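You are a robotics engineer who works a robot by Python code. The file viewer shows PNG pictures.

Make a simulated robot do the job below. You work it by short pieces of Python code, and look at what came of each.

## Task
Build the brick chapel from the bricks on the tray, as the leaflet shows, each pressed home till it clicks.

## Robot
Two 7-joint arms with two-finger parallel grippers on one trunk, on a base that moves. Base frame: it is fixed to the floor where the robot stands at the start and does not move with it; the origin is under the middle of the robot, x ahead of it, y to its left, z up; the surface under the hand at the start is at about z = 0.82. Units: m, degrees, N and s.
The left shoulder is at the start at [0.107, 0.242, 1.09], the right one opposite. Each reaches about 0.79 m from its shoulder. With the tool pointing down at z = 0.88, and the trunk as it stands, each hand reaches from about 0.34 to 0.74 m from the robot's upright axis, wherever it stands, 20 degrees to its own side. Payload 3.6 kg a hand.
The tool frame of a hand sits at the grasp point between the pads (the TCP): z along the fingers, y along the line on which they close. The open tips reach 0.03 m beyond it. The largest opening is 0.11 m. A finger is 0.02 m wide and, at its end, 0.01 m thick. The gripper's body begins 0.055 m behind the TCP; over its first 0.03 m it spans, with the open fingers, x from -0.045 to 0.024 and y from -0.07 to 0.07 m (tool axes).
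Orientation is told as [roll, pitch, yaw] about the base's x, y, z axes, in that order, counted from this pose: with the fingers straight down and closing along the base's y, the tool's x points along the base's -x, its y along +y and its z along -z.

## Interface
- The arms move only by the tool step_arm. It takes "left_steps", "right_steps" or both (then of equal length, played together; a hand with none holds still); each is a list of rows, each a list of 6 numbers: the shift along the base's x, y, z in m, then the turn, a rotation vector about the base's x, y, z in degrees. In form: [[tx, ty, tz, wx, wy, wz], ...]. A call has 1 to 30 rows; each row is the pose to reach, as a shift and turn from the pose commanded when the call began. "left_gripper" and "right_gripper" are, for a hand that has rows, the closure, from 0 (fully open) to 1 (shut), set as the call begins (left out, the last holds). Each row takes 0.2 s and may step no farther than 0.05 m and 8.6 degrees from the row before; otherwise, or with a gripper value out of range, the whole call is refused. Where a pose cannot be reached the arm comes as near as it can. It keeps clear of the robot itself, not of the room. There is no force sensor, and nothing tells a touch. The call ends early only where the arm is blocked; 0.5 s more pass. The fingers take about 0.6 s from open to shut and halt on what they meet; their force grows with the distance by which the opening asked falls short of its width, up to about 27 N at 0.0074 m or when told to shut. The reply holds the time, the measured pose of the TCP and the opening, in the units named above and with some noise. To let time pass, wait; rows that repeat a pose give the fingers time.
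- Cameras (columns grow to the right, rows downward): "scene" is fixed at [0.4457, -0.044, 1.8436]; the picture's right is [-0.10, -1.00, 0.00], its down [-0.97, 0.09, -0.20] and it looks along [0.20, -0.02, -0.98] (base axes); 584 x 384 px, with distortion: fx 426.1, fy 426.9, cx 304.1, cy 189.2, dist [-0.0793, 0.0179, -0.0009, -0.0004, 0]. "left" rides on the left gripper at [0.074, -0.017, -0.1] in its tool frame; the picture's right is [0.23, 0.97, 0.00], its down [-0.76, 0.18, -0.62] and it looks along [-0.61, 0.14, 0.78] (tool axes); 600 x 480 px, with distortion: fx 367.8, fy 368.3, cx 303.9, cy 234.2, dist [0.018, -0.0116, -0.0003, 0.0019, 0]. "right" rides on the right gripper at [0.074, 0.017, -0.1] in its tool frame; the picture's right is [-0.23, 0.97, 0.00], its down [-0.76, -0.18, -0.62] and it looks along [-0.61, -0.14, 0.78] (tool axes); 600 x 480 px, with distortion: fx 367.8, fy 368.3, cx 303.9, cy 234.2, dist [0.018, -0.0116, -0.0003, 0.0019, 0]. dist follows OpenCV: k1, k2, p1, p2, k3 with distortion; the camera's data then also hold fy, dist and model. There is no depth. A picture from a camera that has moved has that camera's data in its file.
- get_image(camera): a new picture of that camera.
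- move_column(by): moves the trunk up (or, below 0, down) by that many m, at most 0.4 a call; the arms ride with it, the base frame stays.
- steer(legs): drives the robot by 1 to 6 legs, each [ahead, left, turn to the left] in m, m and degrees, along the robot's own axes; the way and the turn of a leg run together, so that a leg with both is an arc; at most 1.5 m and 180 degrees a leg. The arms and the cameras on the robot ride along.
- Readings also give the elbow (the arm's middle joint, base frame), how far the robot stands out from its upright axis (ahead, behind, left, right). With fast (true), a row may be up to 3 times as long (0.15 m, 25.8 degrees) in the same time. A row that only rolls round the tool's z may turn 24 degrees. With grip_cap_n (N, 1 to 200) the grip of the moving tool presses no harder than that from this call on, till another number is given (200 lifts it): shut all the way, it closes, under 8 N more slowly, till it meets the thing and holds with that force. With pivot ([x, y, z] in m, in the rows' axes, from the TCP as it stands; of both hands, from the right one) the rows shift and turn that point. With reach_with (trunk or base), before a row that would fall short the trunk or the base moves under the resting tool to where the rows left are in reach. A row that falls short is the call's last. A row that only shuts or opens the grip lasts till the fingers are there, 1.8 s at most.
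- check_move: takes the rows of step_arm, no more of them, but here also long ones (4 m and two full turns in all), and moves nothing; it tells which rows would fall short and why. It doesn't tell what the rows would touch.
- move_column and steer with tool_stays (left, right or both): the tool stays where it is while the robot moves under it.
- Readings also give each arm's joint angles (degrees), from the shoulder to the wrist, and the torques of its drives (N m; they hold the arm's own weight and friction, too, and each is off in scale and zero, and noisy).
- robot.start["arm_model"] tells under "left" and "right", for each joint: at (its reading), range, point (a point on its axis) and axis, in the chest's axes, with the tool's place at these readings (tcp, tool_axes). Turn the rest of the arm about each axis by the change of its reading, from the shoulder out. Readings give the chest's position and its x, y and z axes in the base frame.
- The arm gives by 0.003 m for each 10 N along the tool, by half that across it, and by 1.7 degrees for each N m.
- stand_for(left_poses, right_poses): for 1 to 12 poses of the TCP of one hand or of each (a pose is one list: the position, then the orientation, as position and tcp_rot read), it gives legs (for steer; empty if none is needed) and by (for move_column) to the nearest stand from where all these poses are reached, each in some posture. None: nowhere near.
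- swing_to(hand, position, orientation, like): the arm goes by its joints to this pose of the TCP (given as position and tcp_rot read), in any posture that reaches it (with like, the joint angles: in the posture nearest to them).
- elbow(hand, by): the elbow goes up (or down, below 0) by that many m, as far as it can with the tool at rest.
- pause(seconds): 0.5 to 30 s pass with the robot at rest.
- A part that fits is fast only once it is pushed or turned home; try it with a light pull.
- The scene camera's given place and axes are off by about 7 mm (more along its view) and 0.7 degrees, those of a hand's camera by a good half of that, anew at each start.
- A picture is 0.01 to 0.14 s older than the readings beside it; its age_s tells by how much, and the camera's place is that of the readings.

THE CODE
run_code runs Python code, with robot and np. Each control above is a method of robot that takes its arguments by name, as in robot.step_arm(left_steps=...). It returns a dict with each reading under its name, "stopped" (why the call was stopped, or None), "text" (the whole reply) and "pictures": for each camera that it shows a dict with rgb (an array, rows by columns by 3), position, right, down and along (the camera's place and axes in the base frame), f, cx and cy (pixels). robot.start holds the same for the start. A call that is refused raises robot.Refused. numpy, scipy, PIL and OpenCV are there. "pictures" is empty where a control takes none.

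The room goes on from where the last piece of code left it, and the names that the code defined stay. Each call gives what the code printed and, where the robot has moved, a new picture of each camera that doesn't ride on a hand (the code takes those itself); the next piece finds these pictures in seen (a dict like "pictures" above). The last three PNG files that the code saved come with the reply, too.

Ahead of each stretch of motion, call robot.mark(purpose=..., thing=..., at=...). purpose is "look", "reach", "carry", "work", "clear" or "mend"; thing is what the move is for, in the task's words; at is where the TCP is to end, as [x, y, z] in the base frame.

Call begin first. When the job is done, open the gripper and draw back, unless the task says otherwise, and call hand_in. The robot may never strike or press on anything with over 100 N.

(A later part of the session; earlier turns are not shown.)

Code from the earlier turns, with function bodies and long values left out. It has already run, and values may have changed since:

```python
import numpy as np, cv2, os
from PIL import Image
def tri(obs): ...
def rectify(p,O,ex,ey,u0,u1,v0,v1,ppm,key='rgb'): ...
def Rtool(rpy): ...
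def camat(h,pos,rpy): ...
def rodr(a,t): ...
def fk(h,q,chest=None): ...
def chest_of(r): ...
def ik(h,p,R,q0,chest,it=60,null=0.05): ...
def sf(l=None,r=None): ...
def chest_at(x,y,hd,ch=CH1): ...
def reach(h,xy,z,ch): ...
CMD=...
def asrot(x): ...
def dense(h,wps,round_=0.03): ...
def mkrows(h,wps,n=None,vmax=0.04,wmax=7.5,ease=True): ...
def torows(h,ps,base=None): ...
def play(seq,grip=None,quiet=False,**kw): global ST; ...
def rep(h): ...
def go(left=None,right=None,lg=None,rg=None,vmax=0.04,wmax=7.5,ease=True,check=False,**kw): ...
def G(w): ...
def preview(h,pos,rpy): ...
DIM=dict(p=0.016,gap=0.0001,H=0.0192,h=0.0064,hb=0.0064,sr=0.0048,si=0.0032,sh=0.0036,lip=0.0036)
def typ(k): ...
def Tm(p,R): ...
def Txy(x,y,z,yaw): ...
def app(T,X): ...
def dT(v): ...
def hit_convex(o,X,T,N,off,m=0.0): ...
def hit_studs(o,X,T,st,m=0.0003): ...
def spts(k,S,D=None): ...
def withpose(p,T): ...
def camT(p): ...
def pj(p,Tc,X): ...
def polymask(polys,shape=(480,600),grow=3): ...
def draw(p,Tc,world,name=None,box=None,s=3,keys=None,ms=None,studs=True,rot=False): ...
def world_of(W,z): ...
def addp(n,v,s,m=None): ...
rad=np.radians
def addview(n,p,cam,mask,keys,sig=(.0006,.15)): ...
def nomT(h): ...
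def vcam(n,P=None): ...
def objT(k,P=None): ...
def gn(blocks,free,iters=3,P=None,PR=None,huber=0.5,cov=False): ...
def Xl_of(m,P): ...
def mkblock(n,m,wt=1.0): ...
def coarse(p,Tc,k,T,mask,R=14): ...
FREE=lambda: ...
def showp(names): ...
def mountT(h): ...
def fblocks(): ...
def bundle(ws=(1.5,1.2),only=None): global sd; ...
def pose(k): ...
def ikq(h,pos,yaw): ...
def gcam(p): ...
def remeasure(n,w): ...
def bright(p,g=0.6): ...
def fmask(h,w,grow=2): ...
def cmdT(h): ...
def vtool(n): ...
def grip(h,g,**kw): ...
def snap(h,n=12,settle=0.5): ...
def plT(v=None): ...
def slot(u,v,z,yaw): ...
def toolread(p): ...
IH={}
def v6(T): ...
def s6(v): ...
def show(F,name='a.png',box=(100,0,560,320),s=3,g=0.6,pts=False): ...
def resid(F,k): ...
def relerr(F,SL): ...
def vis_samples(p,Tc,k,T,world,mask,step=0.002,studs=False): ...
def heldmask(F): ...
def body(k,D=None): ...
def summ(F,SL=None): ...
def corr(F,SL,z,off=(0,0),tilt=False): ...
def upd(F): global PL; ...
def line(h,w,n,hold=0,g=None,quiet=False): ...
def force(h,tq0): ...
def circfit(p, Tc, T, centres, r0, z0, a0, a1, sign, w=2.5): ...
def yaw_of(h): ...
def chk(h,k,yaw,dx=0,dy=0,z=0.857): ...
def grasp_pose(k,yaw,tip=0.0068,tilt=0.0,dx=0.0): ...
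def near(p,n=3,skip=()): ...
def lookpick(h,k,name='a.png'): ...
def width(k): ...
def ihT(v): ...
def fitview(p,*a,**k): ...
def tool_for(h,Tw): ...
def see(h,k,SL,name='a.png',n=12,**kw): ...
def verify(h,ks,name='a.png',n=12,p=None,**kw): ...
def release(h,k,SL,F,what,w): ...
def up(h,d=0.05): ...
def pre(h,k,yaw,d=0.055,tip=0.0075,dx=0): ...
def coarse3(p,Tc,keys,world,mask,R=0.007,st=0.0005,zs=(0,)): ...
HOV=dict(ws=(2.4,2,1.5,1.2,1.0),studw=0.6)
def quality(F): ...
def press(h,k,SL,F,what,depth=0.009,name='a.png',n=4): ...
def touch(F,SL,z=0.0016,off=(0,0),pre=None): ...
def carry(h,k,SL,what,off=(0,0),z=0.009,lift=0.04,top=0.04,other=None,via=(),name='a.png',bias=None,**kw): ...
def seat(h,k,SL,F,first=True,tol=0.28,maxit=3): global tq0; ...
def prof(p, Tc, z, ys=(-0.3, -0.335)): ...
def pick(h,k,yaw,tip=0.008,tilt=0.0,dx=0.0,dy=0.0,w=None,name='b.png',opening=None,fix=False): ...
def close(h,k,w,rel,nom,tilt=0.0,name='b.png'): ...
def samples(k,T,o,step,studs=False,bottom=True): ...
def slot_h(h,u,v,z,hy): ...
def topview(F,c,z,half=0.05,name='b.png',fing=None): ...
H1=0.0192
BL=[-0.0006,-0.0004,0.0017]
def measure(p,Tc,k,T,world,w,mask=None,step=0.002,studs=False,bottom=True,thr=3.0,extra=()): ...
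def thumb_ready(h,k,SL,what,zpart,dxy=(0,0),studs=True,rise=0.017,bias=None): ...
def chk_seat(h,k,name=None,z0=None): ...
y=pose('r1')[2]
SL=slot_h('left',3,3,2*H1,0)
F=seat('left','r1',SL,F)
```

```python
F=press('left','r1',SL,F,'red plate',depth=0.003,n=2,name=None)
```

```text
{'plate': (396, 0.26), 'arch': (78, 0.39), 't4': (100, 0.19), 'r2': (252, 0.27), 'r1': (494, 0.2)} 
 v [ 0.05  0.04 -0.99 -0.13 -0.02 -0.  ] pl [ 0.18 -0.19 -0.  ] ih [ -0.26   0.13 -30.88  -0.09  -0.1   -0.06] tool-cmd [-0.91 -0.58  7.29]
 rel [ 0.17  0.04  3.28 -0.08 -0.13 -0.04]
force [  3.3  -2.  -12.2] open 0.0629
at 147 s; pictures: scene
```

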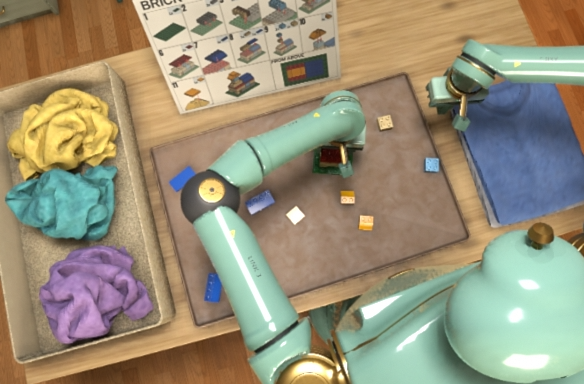

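```python
release('left','r1',SL,F,'red plate',0.072)
c0=thumb_ready('left','r1',SL,'red plate',0.003,bias=[-0.0009,-0.0005,0.0017])
F=chk_seat('left','r1','a.png',0.003)
```

```text
left t 151.0 pos [0.725, -0.1437, 0.9145] rot [-0.2, 0.1, -9.8] err mm [-0.4  0.8  4.8] open 0.0 q [99.4, 15.2, -107.3, 92.8, 115.7, -86.7, 78.7]
{'plate': (493, 0.26), 'arch': (79, 0.24), 't4': (62, 0.29), 'r2': (75, 0.21), 'r1': (304, 0.2)} 
 v [ 0.19 -0.1  -0.05 -0.13 -0.11  0.  ] pl [ 0.83  0.28 -0.07]  tool-cmd [0.   0.58 4.25]
  seat r1 [-0.06 -0.01  0.17 -0.07 -0.32 -0.05] +- [0.14 0.08 0.23 0.38 0.4  0.13]
  height over seat mm 3.17 force [ 0.5 -1.2 -5.4]
at 151 s; pictures: scene, a.png
```

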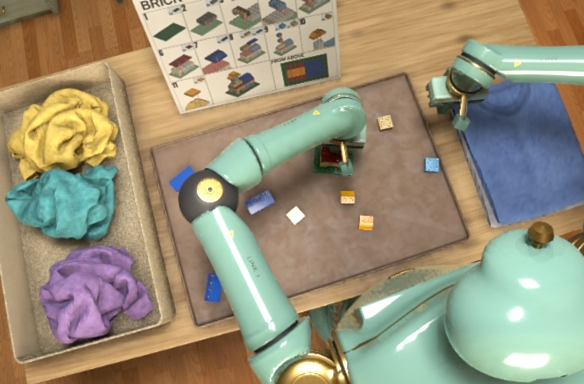

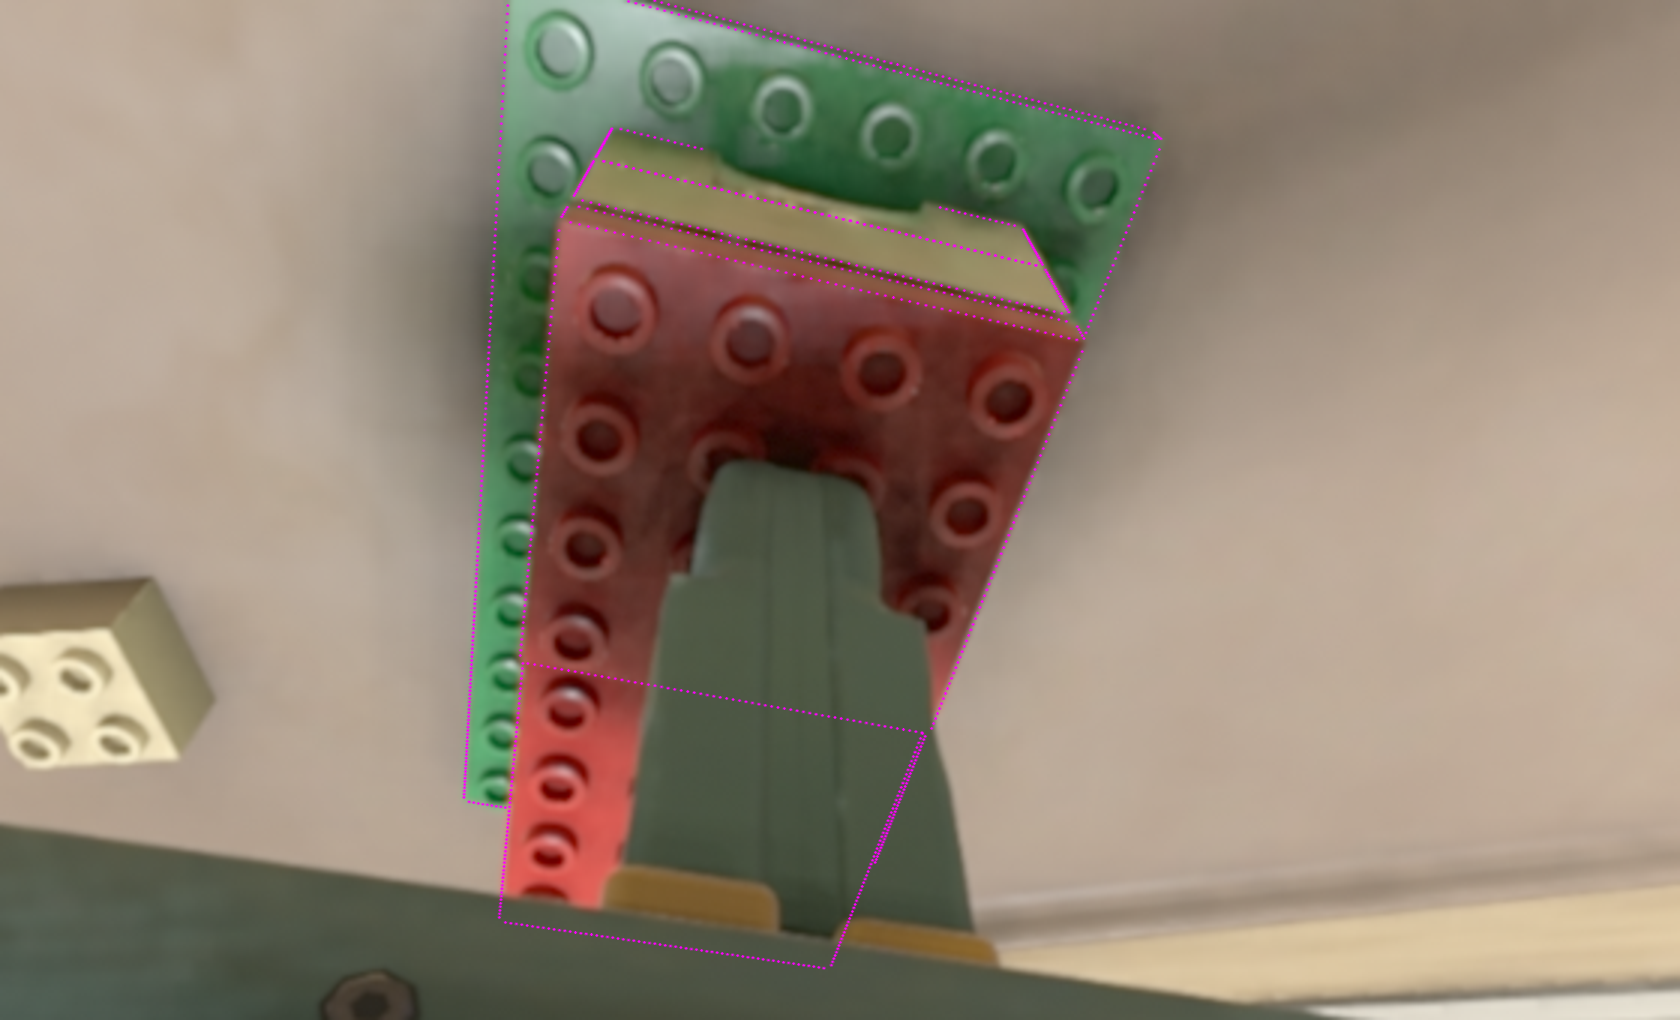

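```python
line('left',(c0-[0,0,0.0225],CMD['left'][1]),5)
F=chk_seat('left','r1','a.png',0.0)
```

```text
left t 152.2 pos [0.724, -0.1435, 0.9104] rot [0.0, -0.4, -9.9] err mm [-1.4  1.  21.2] open 0.0 q [98.7, 15.0, -107.3, 92.1, 114.9, -86.3, 78.3]
{'plate': (501, 0.23), 'arch': (74, 0.25), 't4': (57, 0.26), 'r2': (75, 0.24), 'r1': (308, 0.19)} 
 v [-0.1   0.22 -1.12 -0.15 -0.2  -0.  ] pl [-0.51 -0.8   0.04]  tool-cmd [-0.73 -0.24 21.67]
  seat r1 [-0.2  -0.03  0.34 -0.09 -0.22 -0.03] +- [0.13 0.09 0.32 0.48 0.43 0.14]
  height over seat mm 0.34 force [  6.2  -4.8 -46.3]
at 152 s; pictures: scene, a.png
```

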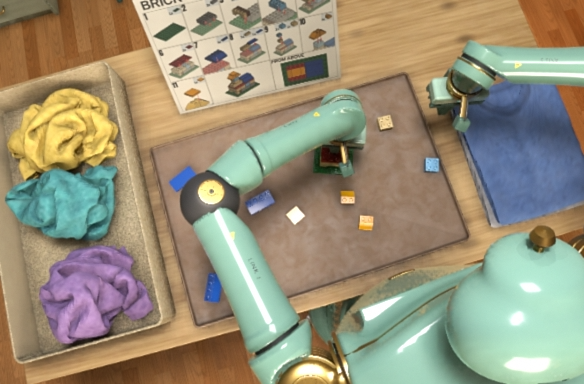

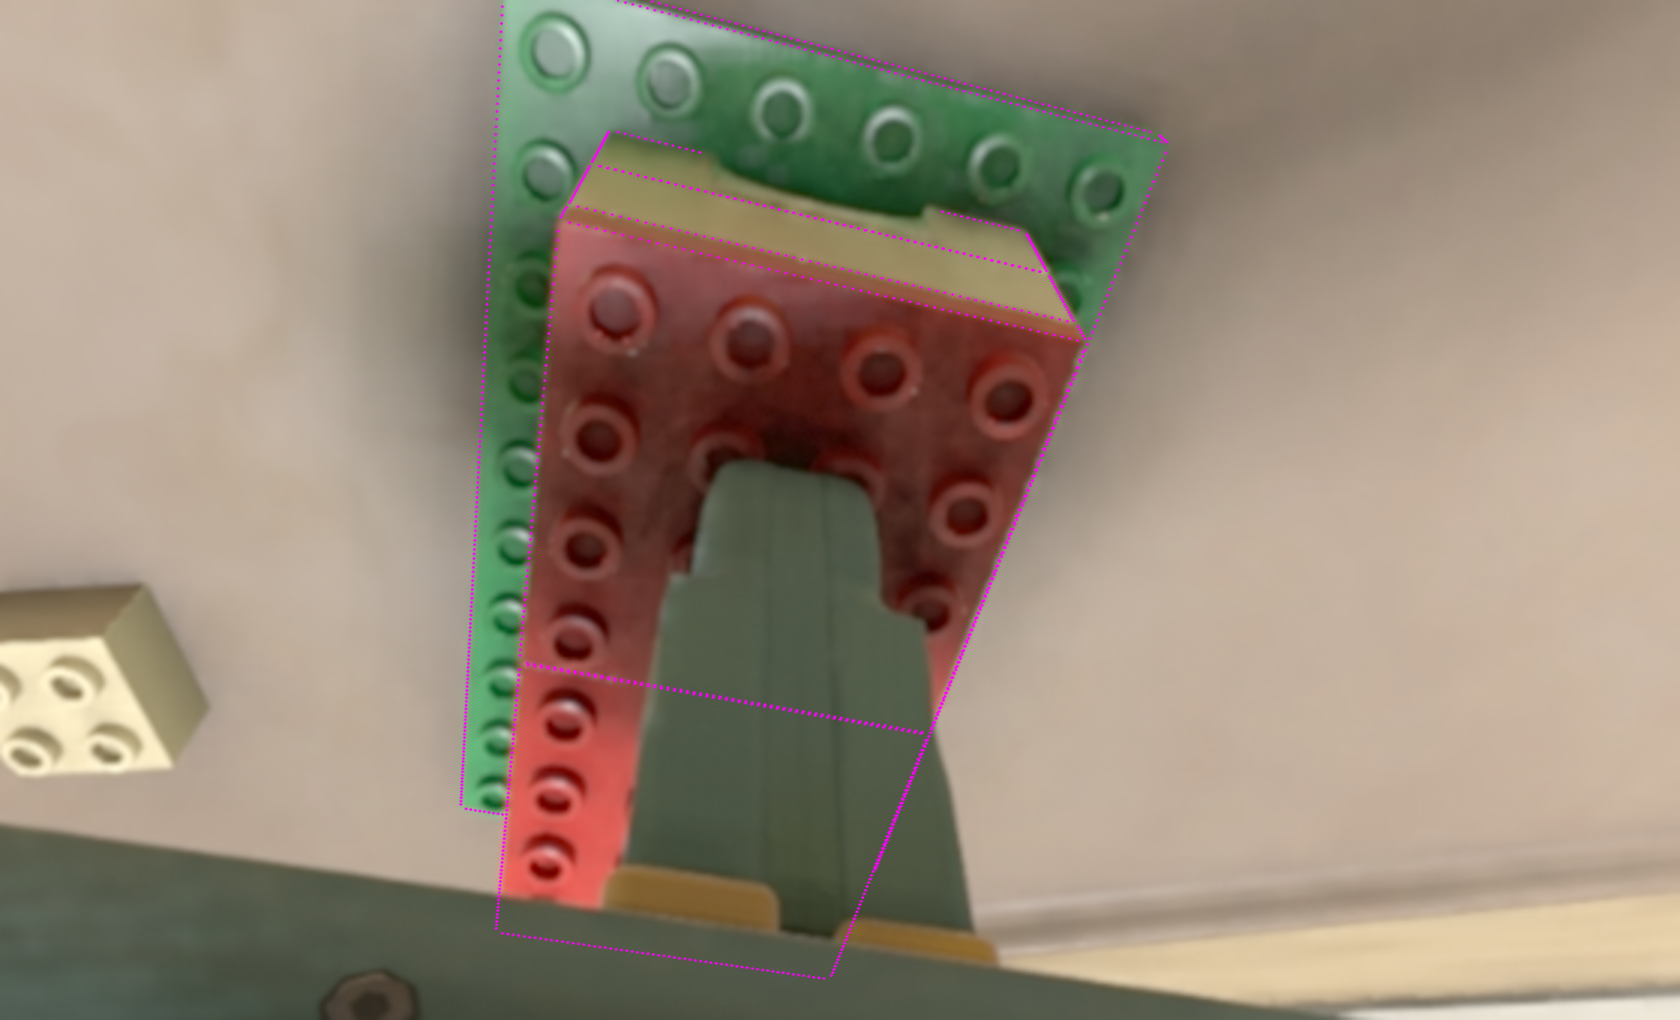

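```python
for i in range(3):
    F=chk_seat('left','r1',None,0.0)
F=verify('left',['r1','r2'],None,R=0.003,ws=(2.4,2,1.6,1.2,1.0))
Image.fromarray(cv2.resize(bright(F['p'],0.6)[20:150,200:440],None,fx=6,fy=6,interpolation=cv2.INTER_CUBIC)).save('a.png')
print(typ('s1'),pose('s1'),pose('s2'),DIM)
```

```text
{'plate': (503, 0.23), 'arch': (75, 0.25), 't4': (58, 0.26), 'r2': (75, 0.23), 'r1': (309, 0.19)} 
 v [-0.03  0.05 -1.12 -0.15 -0.2  -0.  ] pl [-0.1  -0.16 -0.  ]  tool-cmd [-0.83 -0.4  21.66]
  seat r1 [-0.2  -0.02  0.35 -0.09 -0.23 -0.03] +- [0.14 0.09 0.32 0.49 0.43 0.14]
  height over seat mm 0.35 force [  6.2  -4.8 -46.3]
{'plate': (501, 0.23), 'arch': (75, 0.25), 't4': (58, 0.26), 'r2': (75, 0.23), 'r1': (309, 0.19)} 
 v [-0.01  0.01 -1.12 -0.14 -0.2   0.  ] pl [-0.02 -0.04 -0.  ]  tool-cmd [-0.85 -0.43 21.66]
  seat r1 [-0.2  -0.03  0.34 -0.09 -0.23 -0.03] +- [0.14 0.09 0.32 0.49 0.43 0.14]
  height over seat mm 0.34 force [  6.2  -4.8 -46.3]
{'plate': (500, 0.23), 'arch': (75, 0.25), 't4': (58, 0.25), 'r2': (75, 0.24), 'r1': (309, 0.19)} 
 v [-0.01  0.   -1.12 -0.14 -0.2   0.  ] pl [-0.   -0.01 -0.  ]  tool-cmd [-0.85 -0.44 21.66]
  seat r1 [-0.2  -0.03  0.35 -0.1  -0.22 -0.03] +- [0.14 0.09 0.32 0.49 0.44 0.15]
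  height over seat mm 0.35 force [  6.2  -4.8 -46.3]
{'plate': (503, 0.23), 'arch': (73, 0.26), 't4': (62, 0.29), 'r2': (74, 0.16), 'r1': (311, 0.19)} 
 v [-0.01  0.01 -1.1  -0.12 -0.18  0.  ] pl [-0.03 -0.03  0.  ]  tool-cmd [-0.85 -0.43 21.64]
  seat r1 [-0.19 -0.01  0.33 -0.12 -0.2  -0.03] +- [0.13 0.11 0.33 0.49 0.43 0.14]
  seat r2 [-0.23 -0.08 -0.34 -1.32 -0.1  -0.11] +- [1.72 0.35 1.9  2.09 1.12 0.31]
Traceback (most recent call last):
  File "code96", line 4, in <module>
    Image.fromarray(cv2.resize(bright(F['p'],0.6)[20:150,200:440],None,fx=6,fy=6,interpolation=cv2.INTER_CUBIC)).save('a.png')
                               ~~~~~~~~~~~~~~~~~~^^^^^^^^^^^^^^^^
KeyError: (slice(20, 150, None), slice(200, 440, None))
at 152 s; pictures: none, as the robot has not moved
```

```python
c=CMD['left'][0]
robot.mark(purpose='clear',thing='red plate',at=list(c+[0,0,0.035]))
line('left',(c+[0,0,0.03],CMD['left'][1]),3,quiet=True)
y=pose('s1')[2]
robot.mark(purpose='reach',thing='blue slope',at=list(grasp_pose('s1',y,0.008)[0]))
go(left=[up('left',0.025),pre('left','s1',y)],lg=G(0.082))
F=lookpick('left','s1')
```

```text
left t 155.2 pos [0.6253, 0.0428, 0.9171] rot [-0.4, 0.2, 23.4] err mm [ 0.8  0.6 -0.1] open 0.0822 q [106.3, 53.4, -116.1, 119.4, 108.8, -83.3, 99.1]
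s1 {'s1': (281, 0.23), 't1': (321, 0.35), 'tile': (35, 0.12)} shift [-0.2   0.01  0.1 ] tool-cmd [-0.79 -0.08  1.33]
at 155 s; pictures: scene, a.png
```

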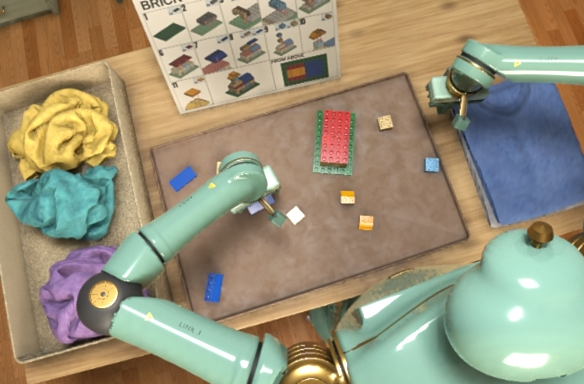

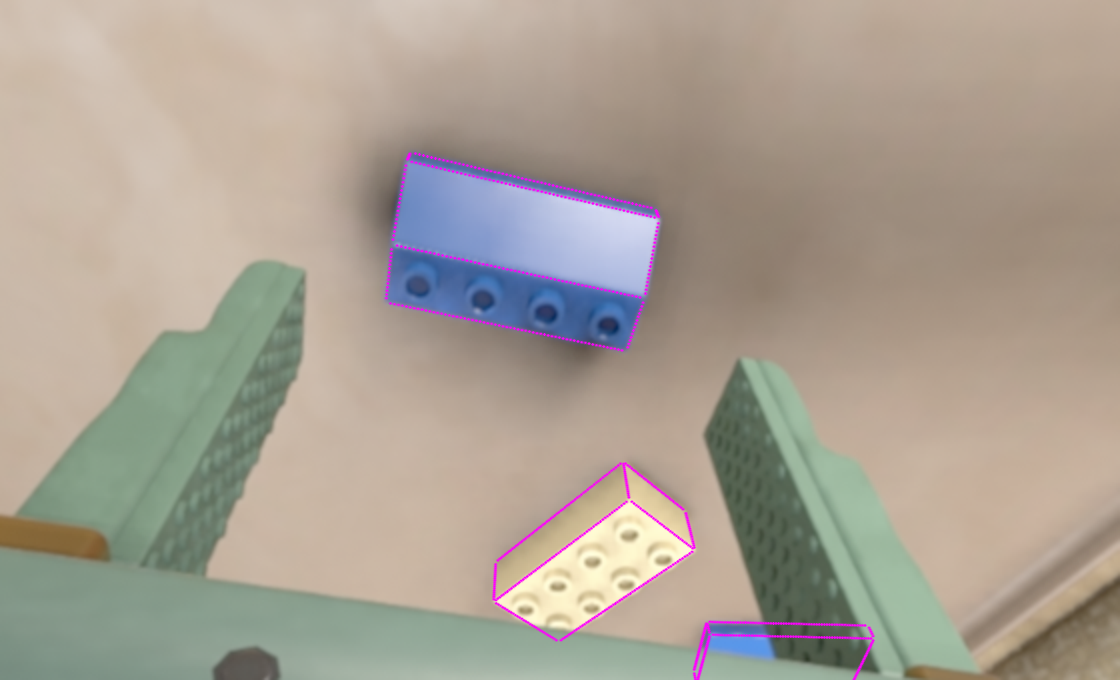

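```python
y=pose('s1')[2]
F=pick('left','s1',y,tip=0.008,dx=0.002)
ZR=2*H1+0.0064
SL=slot(7,4,ZR,-90)
pos,Rr=tool_for('left',plT()@SL); print(pos,Rr.as_euler('xyz',degrees=True))
go(left=[up('left',0.06),(pos+[0,0,0.035],Rr),(pos,Rr)],check=True)
```

```text
before closing {'s1': (274, 0.29), 't1': (51, 0.08)} in hand [ -1.09   0.   -38.15   0.21  -0.42   0.48] nominal [ -2.   -0.  -37.7   0.    0.   -0. ]
left t 156.9 pos [0.6247, 0.0433, 0.8637] rot [0.3, 0.0, 23.4] err mm [-2.2  0.2  2.3] open 0.0627 q [98.4, 50.9, -117.1, 115.0, 100.0, -77.8, 98.0]
held {'t1': (39, 0.12), 's1': (241, 0.36)} [ -1.33   0.15 -38.41  -0.24  -0.49   0.25] over tray 0.35
[ 0.7908 -0.1422  0.9133] [  0.       0.     -99.9338]
20 rows: every row is in reach
at 157 s; pictures: scene, b.png
```

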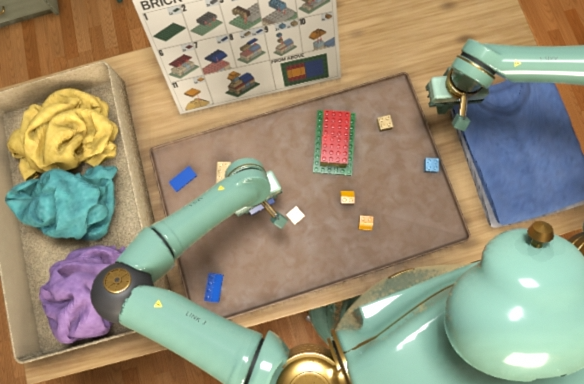

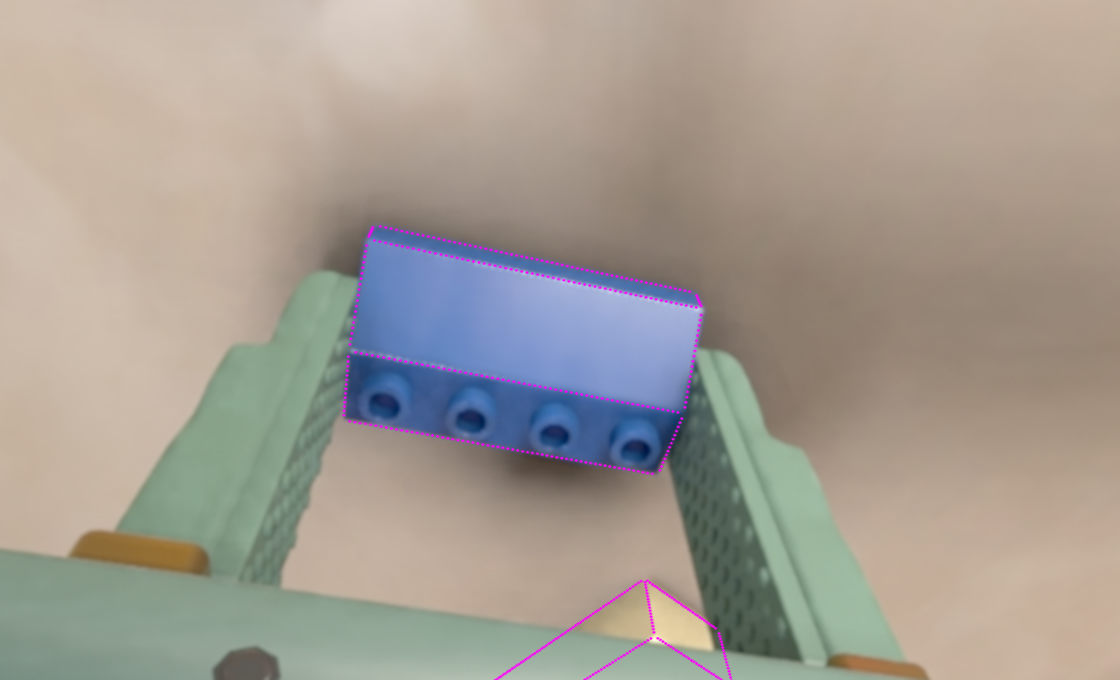

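```python
resid(F,'s1')
F=carry('left','s1',SL,'blue slope',bias=BL,lift=0.06,top=0.035)
resid(F,'s1'); print(DIM)
```

```text
s1 
   [-16   0   0] n41 +0.29[-0.2  1. ]
   [16  0 19] n30 -0.04[-0.2  1. ]
   [ -8 -32  13] n4 +0.07[1.  0.2]
   [ 0  0 19] n37 +0.22[-0.2  1. ]
   [-16 -32   4] n4 +0.26[0.9 0.4]
   [-16   0   7] n41 -0.39[-0.2  1. ]
   [ 8 32 19] n1 -0.09[0.9 0.4]
   [-8 32 13] n4 -0.01[1.  0.2]
   [-16  32   4] n4 -0.35[ 0.9 -0.4]
   stud1 n11 du,dv=[-0.12 -0.39]
   stud2 n64 du,dv=[0.02 0.03]
left t 161.1 pos [0.7893, -0.1401, 0.9239] rot [0.2, -0.1, -100.0] err mm [-1.3  1.8  2. ] open 0.0627 q [90.7, 10.0, -93.0, 73.8, 115.2, -100.8, -18.6]
{'plate': (426, 0.22), 'g9': (60, 0.36), 'g1': (52, 0.2), 'brown': (18, 0.17), 'arch': (24, 0.26), 'b1': (40, 0.27), 't2': (40, 0.13), 't4': (45, 0.18), 't3': (51, 0.1), 'r2': (197, 0.15), 'r1': (327, 0.17), 's1': (241, 0.26)} 
 v [ 0.13  0.15 -0.47 -0.06 -0.07  0.01] pl [-0.69 -0.4   0.21] ih [ -1.25   0.09 -38.37  -0.2   -0.91   0.16] tool-cmd [-2.16 -0.13  2.2 ]
 rel [-0.21 -0.88  9.54 -0.08 -1.06 -0.17]
s1 
   [-16   0   0] n41 +0.10[-0.2  1. ]
   [16  0 19] n30 -0.07[-0.2  1. ]
   [ -8 -32  13] n4 -0.19[1.  0.2]
   [ 0  0 19] n36 -0.72[-0.2  1. ]
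   [-16 -32   4] n4 -0.18[0.9 0.4]
   [-16   0   7] n41 -0.15[-0.2  1. ]
   [ 8 32 19] n1 -0.28[0.9 0.4]
   [-8 32 13] n4 +0.30[1.  0.2]
   [-16  32   4] n4 -0.04[ 0.9 -0.4]
   stud1 n16 du,dv=[ 0.15 -0.18]
   stud2 n60 du,dv=[0.  0.4]
{'p': 0.016, 'gap': np.float64(0.0002561261219883531), 'H': 0.0192, 'h': 0.0064, 'hb': 0.0064, 'sr': 0.00448, 'si': 0.00308, 'sh': 0.00397, 'lip': np.float64(0.007035296645864869), 'cr': np.float64(0.00043309028756792343)}
at 161 s; pictures: scene, a.png
```

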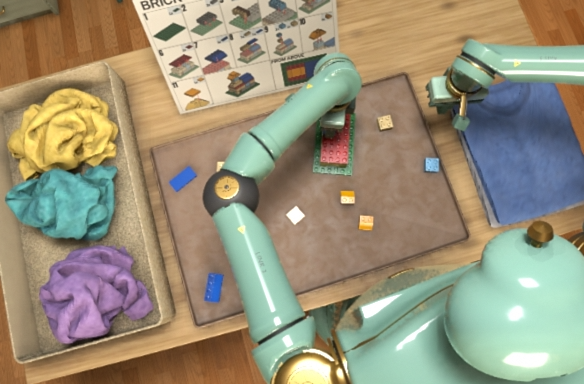

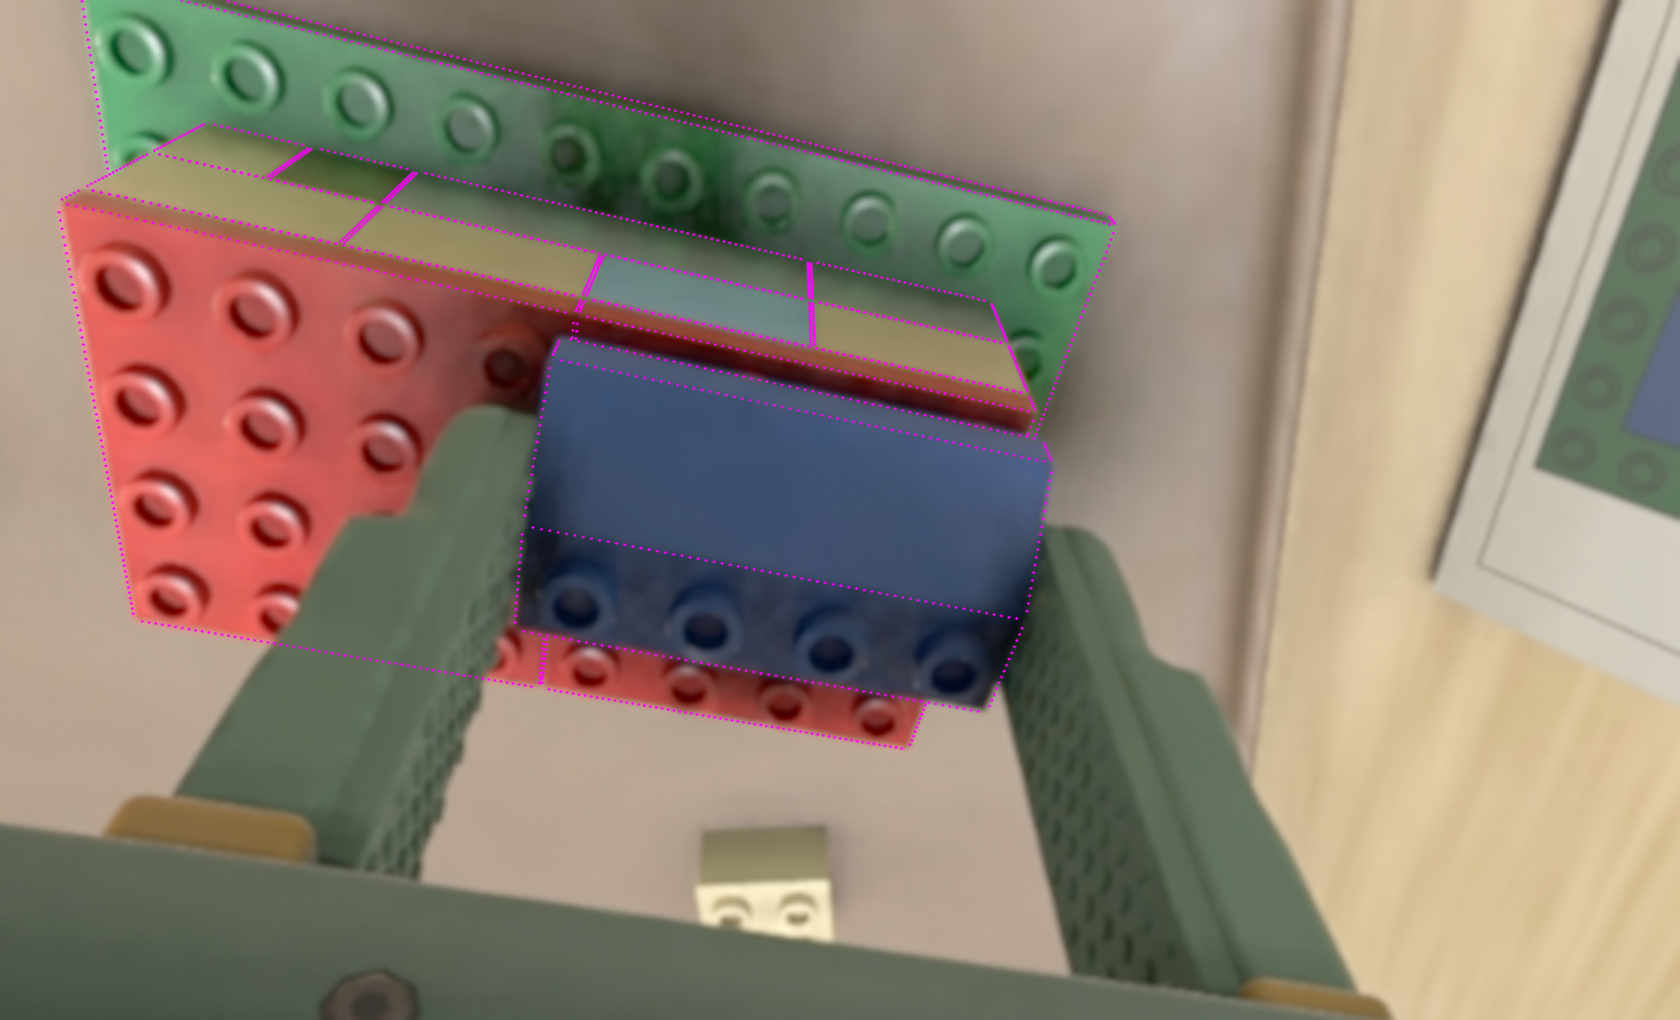

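```python
F2=fitview(F['p'],'s1',free6=['r1'],**HOV); print('r1',s6(F2['P']['fr1']),s6(F2['sd']['fr1']))
F2=fitview(F['p'],'s1',free6=['r2'],**HOV); print('r2',s6(F2['P']['fr2']),s6(F2['sd']['fr2']))
F=seat('left','s1',SL,F)
show(F,'a.png',box=(40,0,600,340),s=2)
```

```text
r1 [-0.12 -0.01  0.07 -0.1   0.3  -0.03] [0.19 0.18 0.36 0.25 0.27 0.12]
r2 [ 0.05  0.07 -0.09  0.17  0.02 -0.08] [0.18 0.31 0.54 0.42 0.55 0.27]
{'plate': (424, 0.24), 'g9': (64, 0.34), 'g1': (50, 0.25), 'brown': (18, 0.23), 'arch': (29, 0.37), 'b1': (40, 0.26), 't2': (40, 0.16), 't4': (48, 0.24), 't3': (51, 0.13), 'r2': (193, 0.15), 'r1': (325, 0.17), 's1': (241, 0.27)} 
 v [-0.13 -0.22  0.   -0.09 -0.12 -0.  ] pl [0.97 0.35 0.01] ih [ -1.19   0.11 -38.41  -0.21  -1.15   0.14] tool-cmd [-1.21 -0.07  3.88]
 rel [ 0.38  0.11  3.24 -0.01 -1.36 -0.03]
at 162 s; pictures: scene, a.png
```

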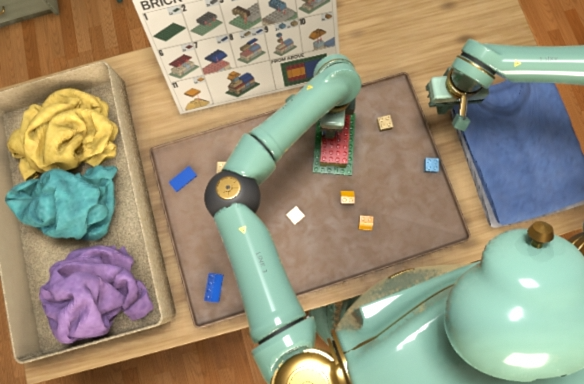

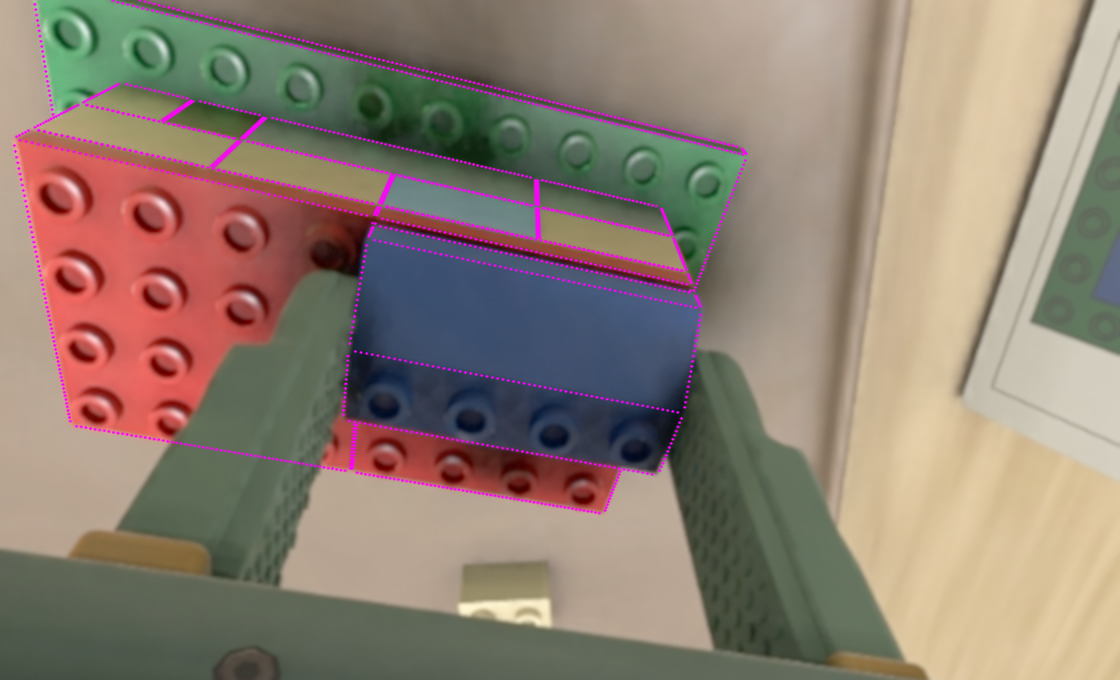

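```python
keep=IH['left'].copy(); IH['left']=np.r_[keep[:3],0,0,0]
F2=fitview(F['p'],'s1',R=0.003,ws=(2.4,1.6,1.2,1.0),studw=0.6,ihsig=(.001,.0003,.001,rad(.1),rad(.05),rad(.3))); summ(F2,SL); resid(F2,'s1'); resid(F,'s1')
IH['left']=keep
```

```text
{'plate': (424, 0.24), 'g9': (65, 0.36), 'g1': (50, 0.25), 'brown': (18, 0.23), 'arch': (29, 0.38), 'b1': (40, 0.26), 't2': (40, 0.16), 't4': (48, 0.24), 't3': (51, 0.13), 'r2': (192, 0.15), 'r1': (325, 0.17), 's1': (232, 0.24)} 
 v [-0.03 -0.05  0.   -0.09 -0.12 -0.  ] pl [ 0.19  0.07 -0.  ] ih [ -1.28   0.15 -38.5   -0.02  -0.     0.2 ] tool-cmd [-1.01  0.    3.88]
 rel [ 0.29  0.15  3.15  0.19 -0.21  0.03]
s1 
   [-16   0   0] n41 +0.09[-0.2  1. ]
   [16  0 19] n31 -0.06[-0.2  1. ]
   [ -8 -32  13] n4 -0.26[1.  0.2]
   [ 0  0 19] n32 -1.08[-0.2  1. ]
   [-16 -32   4] n2 -0.28[0.9 0.4]
   [-16   0   7] n41 -0.36[-0.2  1. ]
   [ 8 32 19] n1 +0.03[0.9 0.4]
   [-8 32 13] n4 +0.19[1.  0.2]
   [-16  32   4] n4 -0.08[ 0.9 -0.4]
   stud1 n13 du,dv=[ 0.14 -0.12]
   stud2 n59 du,dv=[0.09 0.22]
s1 
   [-16   0   0] n41 +0.10[-0.2  1. ]
   [16  0 19] n35 -0.07[-0.2  1. ]
   [ -8 -32  13] n4 -0.26[1.  0.2]
   [ 0  0 19] n34 -0.57[-0.2  1. ]
   [-16 -32   4] n2 -0.20[0.9 0.4]
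   [-16   0   7] n41 +0.04[-0.2  1. ]
   [ 8 32 19] n1 -0.23[0.9 0.4]
   [-8 32 13] n4 +0.38[1.  0.2]
   [-16  32   4] n4 +0.12[ 0.9 -0.4]
   stud1 n16 du,dv=[ 0.1  -0.09]
   stud2 n59 du,dv=[-0.03  0.43]
at 162 s; pictures: none, as the robot has not moved
```

```python
IH['left']=F2['P']['ih'].copy()
F=press('left','s1',SL,F2,'blue slope',depth=0.012)
```

```text
{'plate': (429, 0.22), 'g9': (60, 0.4), 'g1': (51, 0.25), 'brown': (18, 0.17), 'arch': (26, 0.41), 'b1': (40, 0.26), 't2': (40, 0.16), 't4': (47, 0.21), 't3': (51, 0.16), 'r2': (194, 0.17), 'r1': (315, 0.17), 's1': (236, 0.28)} 
 v [-0.08  0.19 -1.42 -0.13 -0.03 -0.  ] pl [-0.67  0.43 -0.  ] ih [ -1.49   0.1  -38.14  -0.12  -0.58   0.18] tool-cmd [-1.93  0.25 12.56]
 rel [ 0.11  0.17 -0.09  0.22 -0.66  0.  ]
force [  1.7  -2.6 -22.8] open 0.0627
at 163 s; pictures: scene, a.png
```

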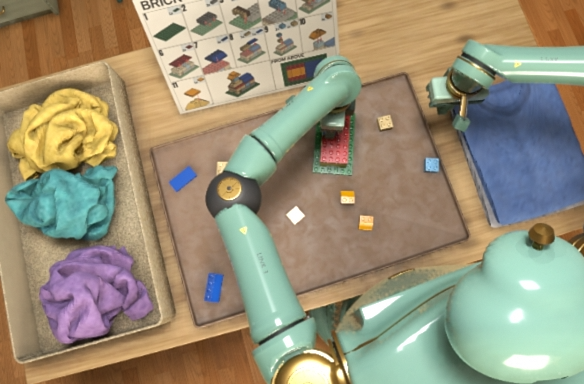

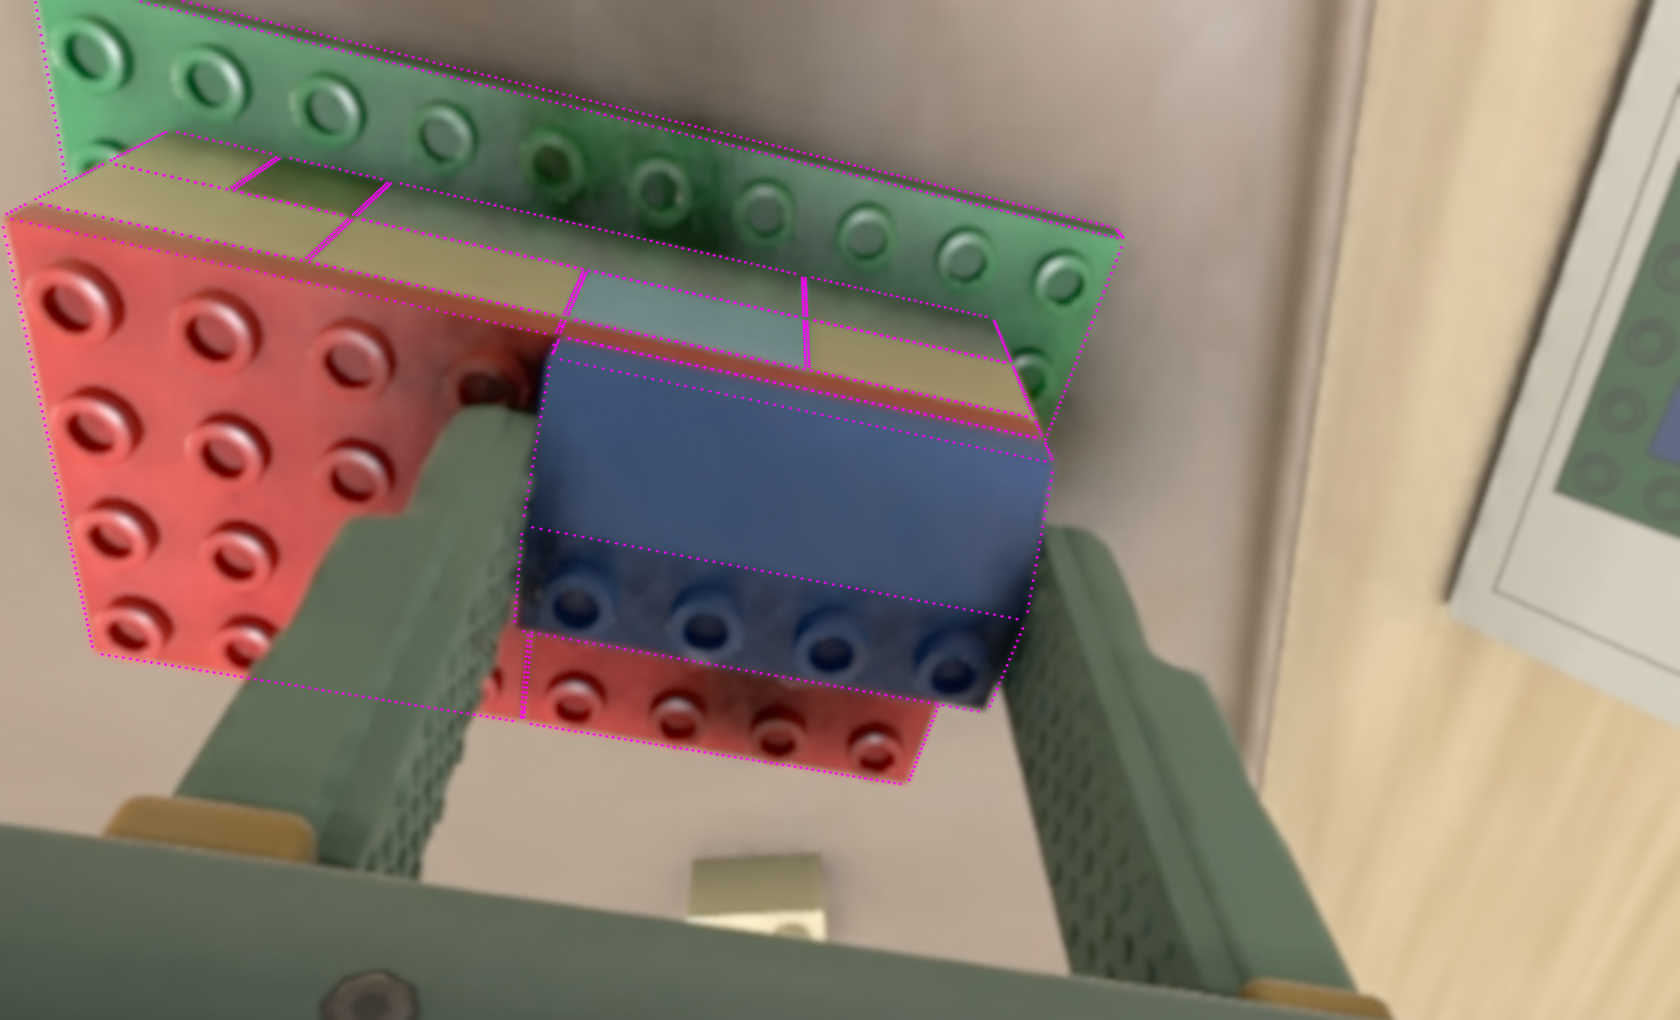

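```python
sc=seen['scene']
im=cv2.resize(sc['rgb'][200:384,80:320],None,fx=5,fy=5,interpolation=cv2.INTER_CUBIC); Image.fromarray(im).save('a.png')
def bp(p,uv,z):
    K=np.array([[p['f'],0,p['cx']],[0,p.get('fy',p['f']),p['cy']],[0,0,1]]); n=cv2.undistortPoints(np.array([[uv]],float),K,np.array(p['dist']))[0,0]
    d=np.array(p['right'])*n[0]+np.array(p['down'])*n[1]+np.array(p['along']); o=np.array(p['position']); return o+d*(z-o[2])/d[2]
for z in (0.82,0.88,0.92):
    print(z,bp(sc,(172,318),z).round(3),bp(sc,(160,262),z).round(3),bp(sc,(213,288),z).round(3))
y=pose('s2')[2]-180
go(left=[up('left',0.045),pre('left','s2',y),grasp_pose('s2',y,0.008)],check=True)
```

```text
0.82 [0.38  0.273 0.82 ] [0.513 0.296 0.82 ] [0.441 0.172 0.82 ]
0.88 [0.384 0.254 0.88 ] [0.509 0.276 0.88 ] [0.441 0.16  0.88 ]
0.92 [0.387 0.242 0.92 ] [0.506 0.263 0.92 ] [0.441 0.151 0.92 ]
16 rows: every row is in reach
at 163 s; pictures: scene, a.png
```

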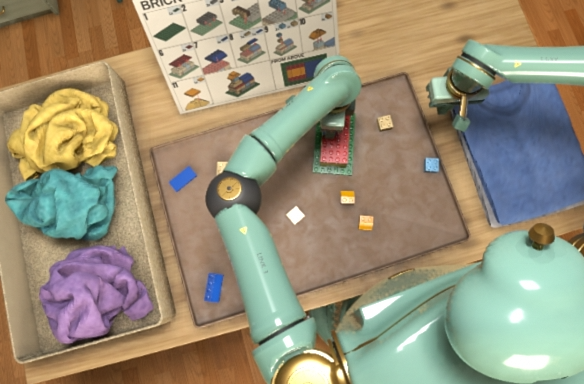

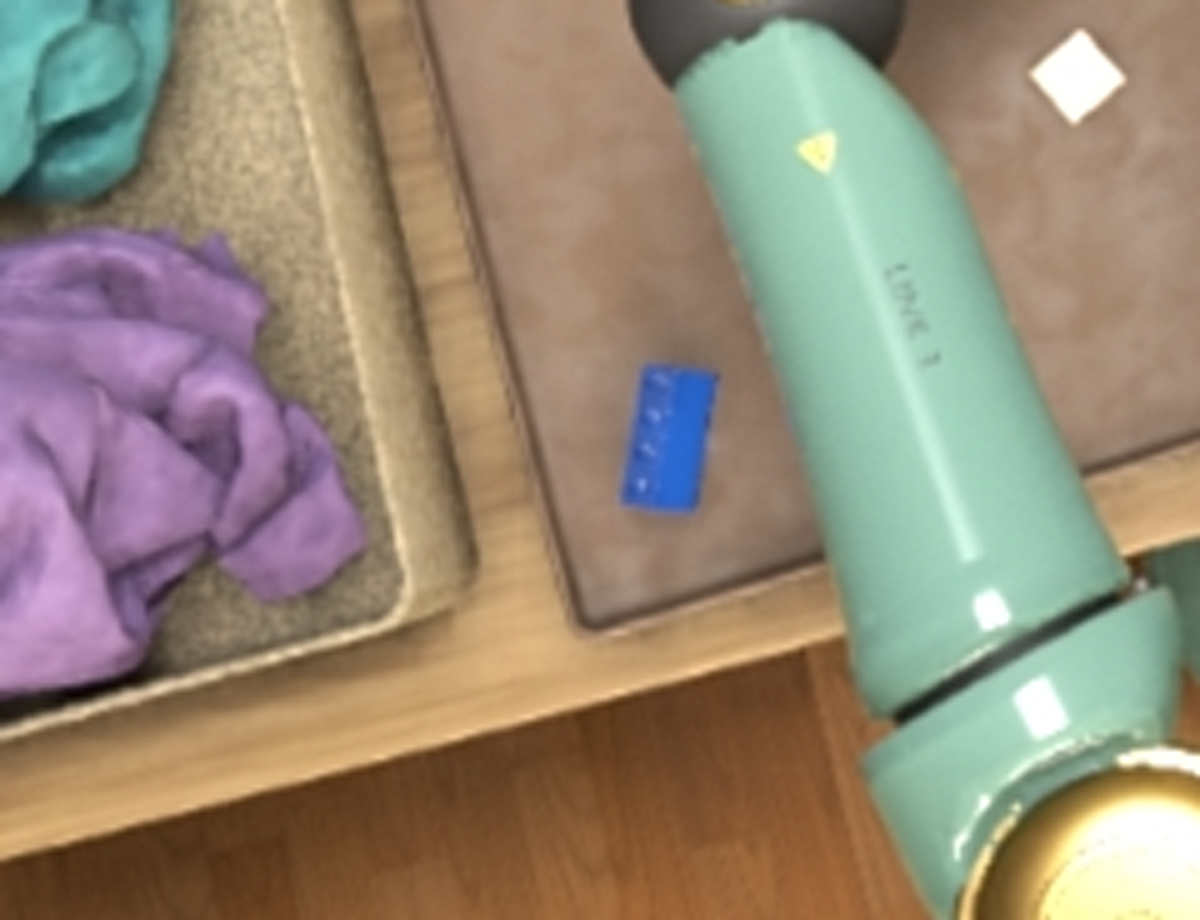

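```python
release('left','s1',SL,F,'blue slope',0.080)
y=pose('s2')[2]-180
robot.mark(purpose='reach',thing='blue slope',at=list(grasp_pose('s2',y,0.008)[0]))
go(left=[up('left',0.035),pre('left','s2',y)])
F=lookpick('left','s2')
topview(F,pose('s2'),0.008,fing=(pose('s2')[2],0.080,0,0),half=0.07)
```

```text
left t 167.6 pos [0.4358, 0.164, 0.9174] rot [0.0, 0.1, -102.6] err mm [-0.3  1.   0.2] open 0.0796 q [83.1, 102.7, -97.4, 139.5, 100.4, -87.2, -52.4]
s2 {'s2': (282, 0.19)} shift [-1.09  0.51 -0.6 ] tool-cmd [-0.83 -0.57  0.91]
at 168 s; pictures: scene, a.png, b.png
```

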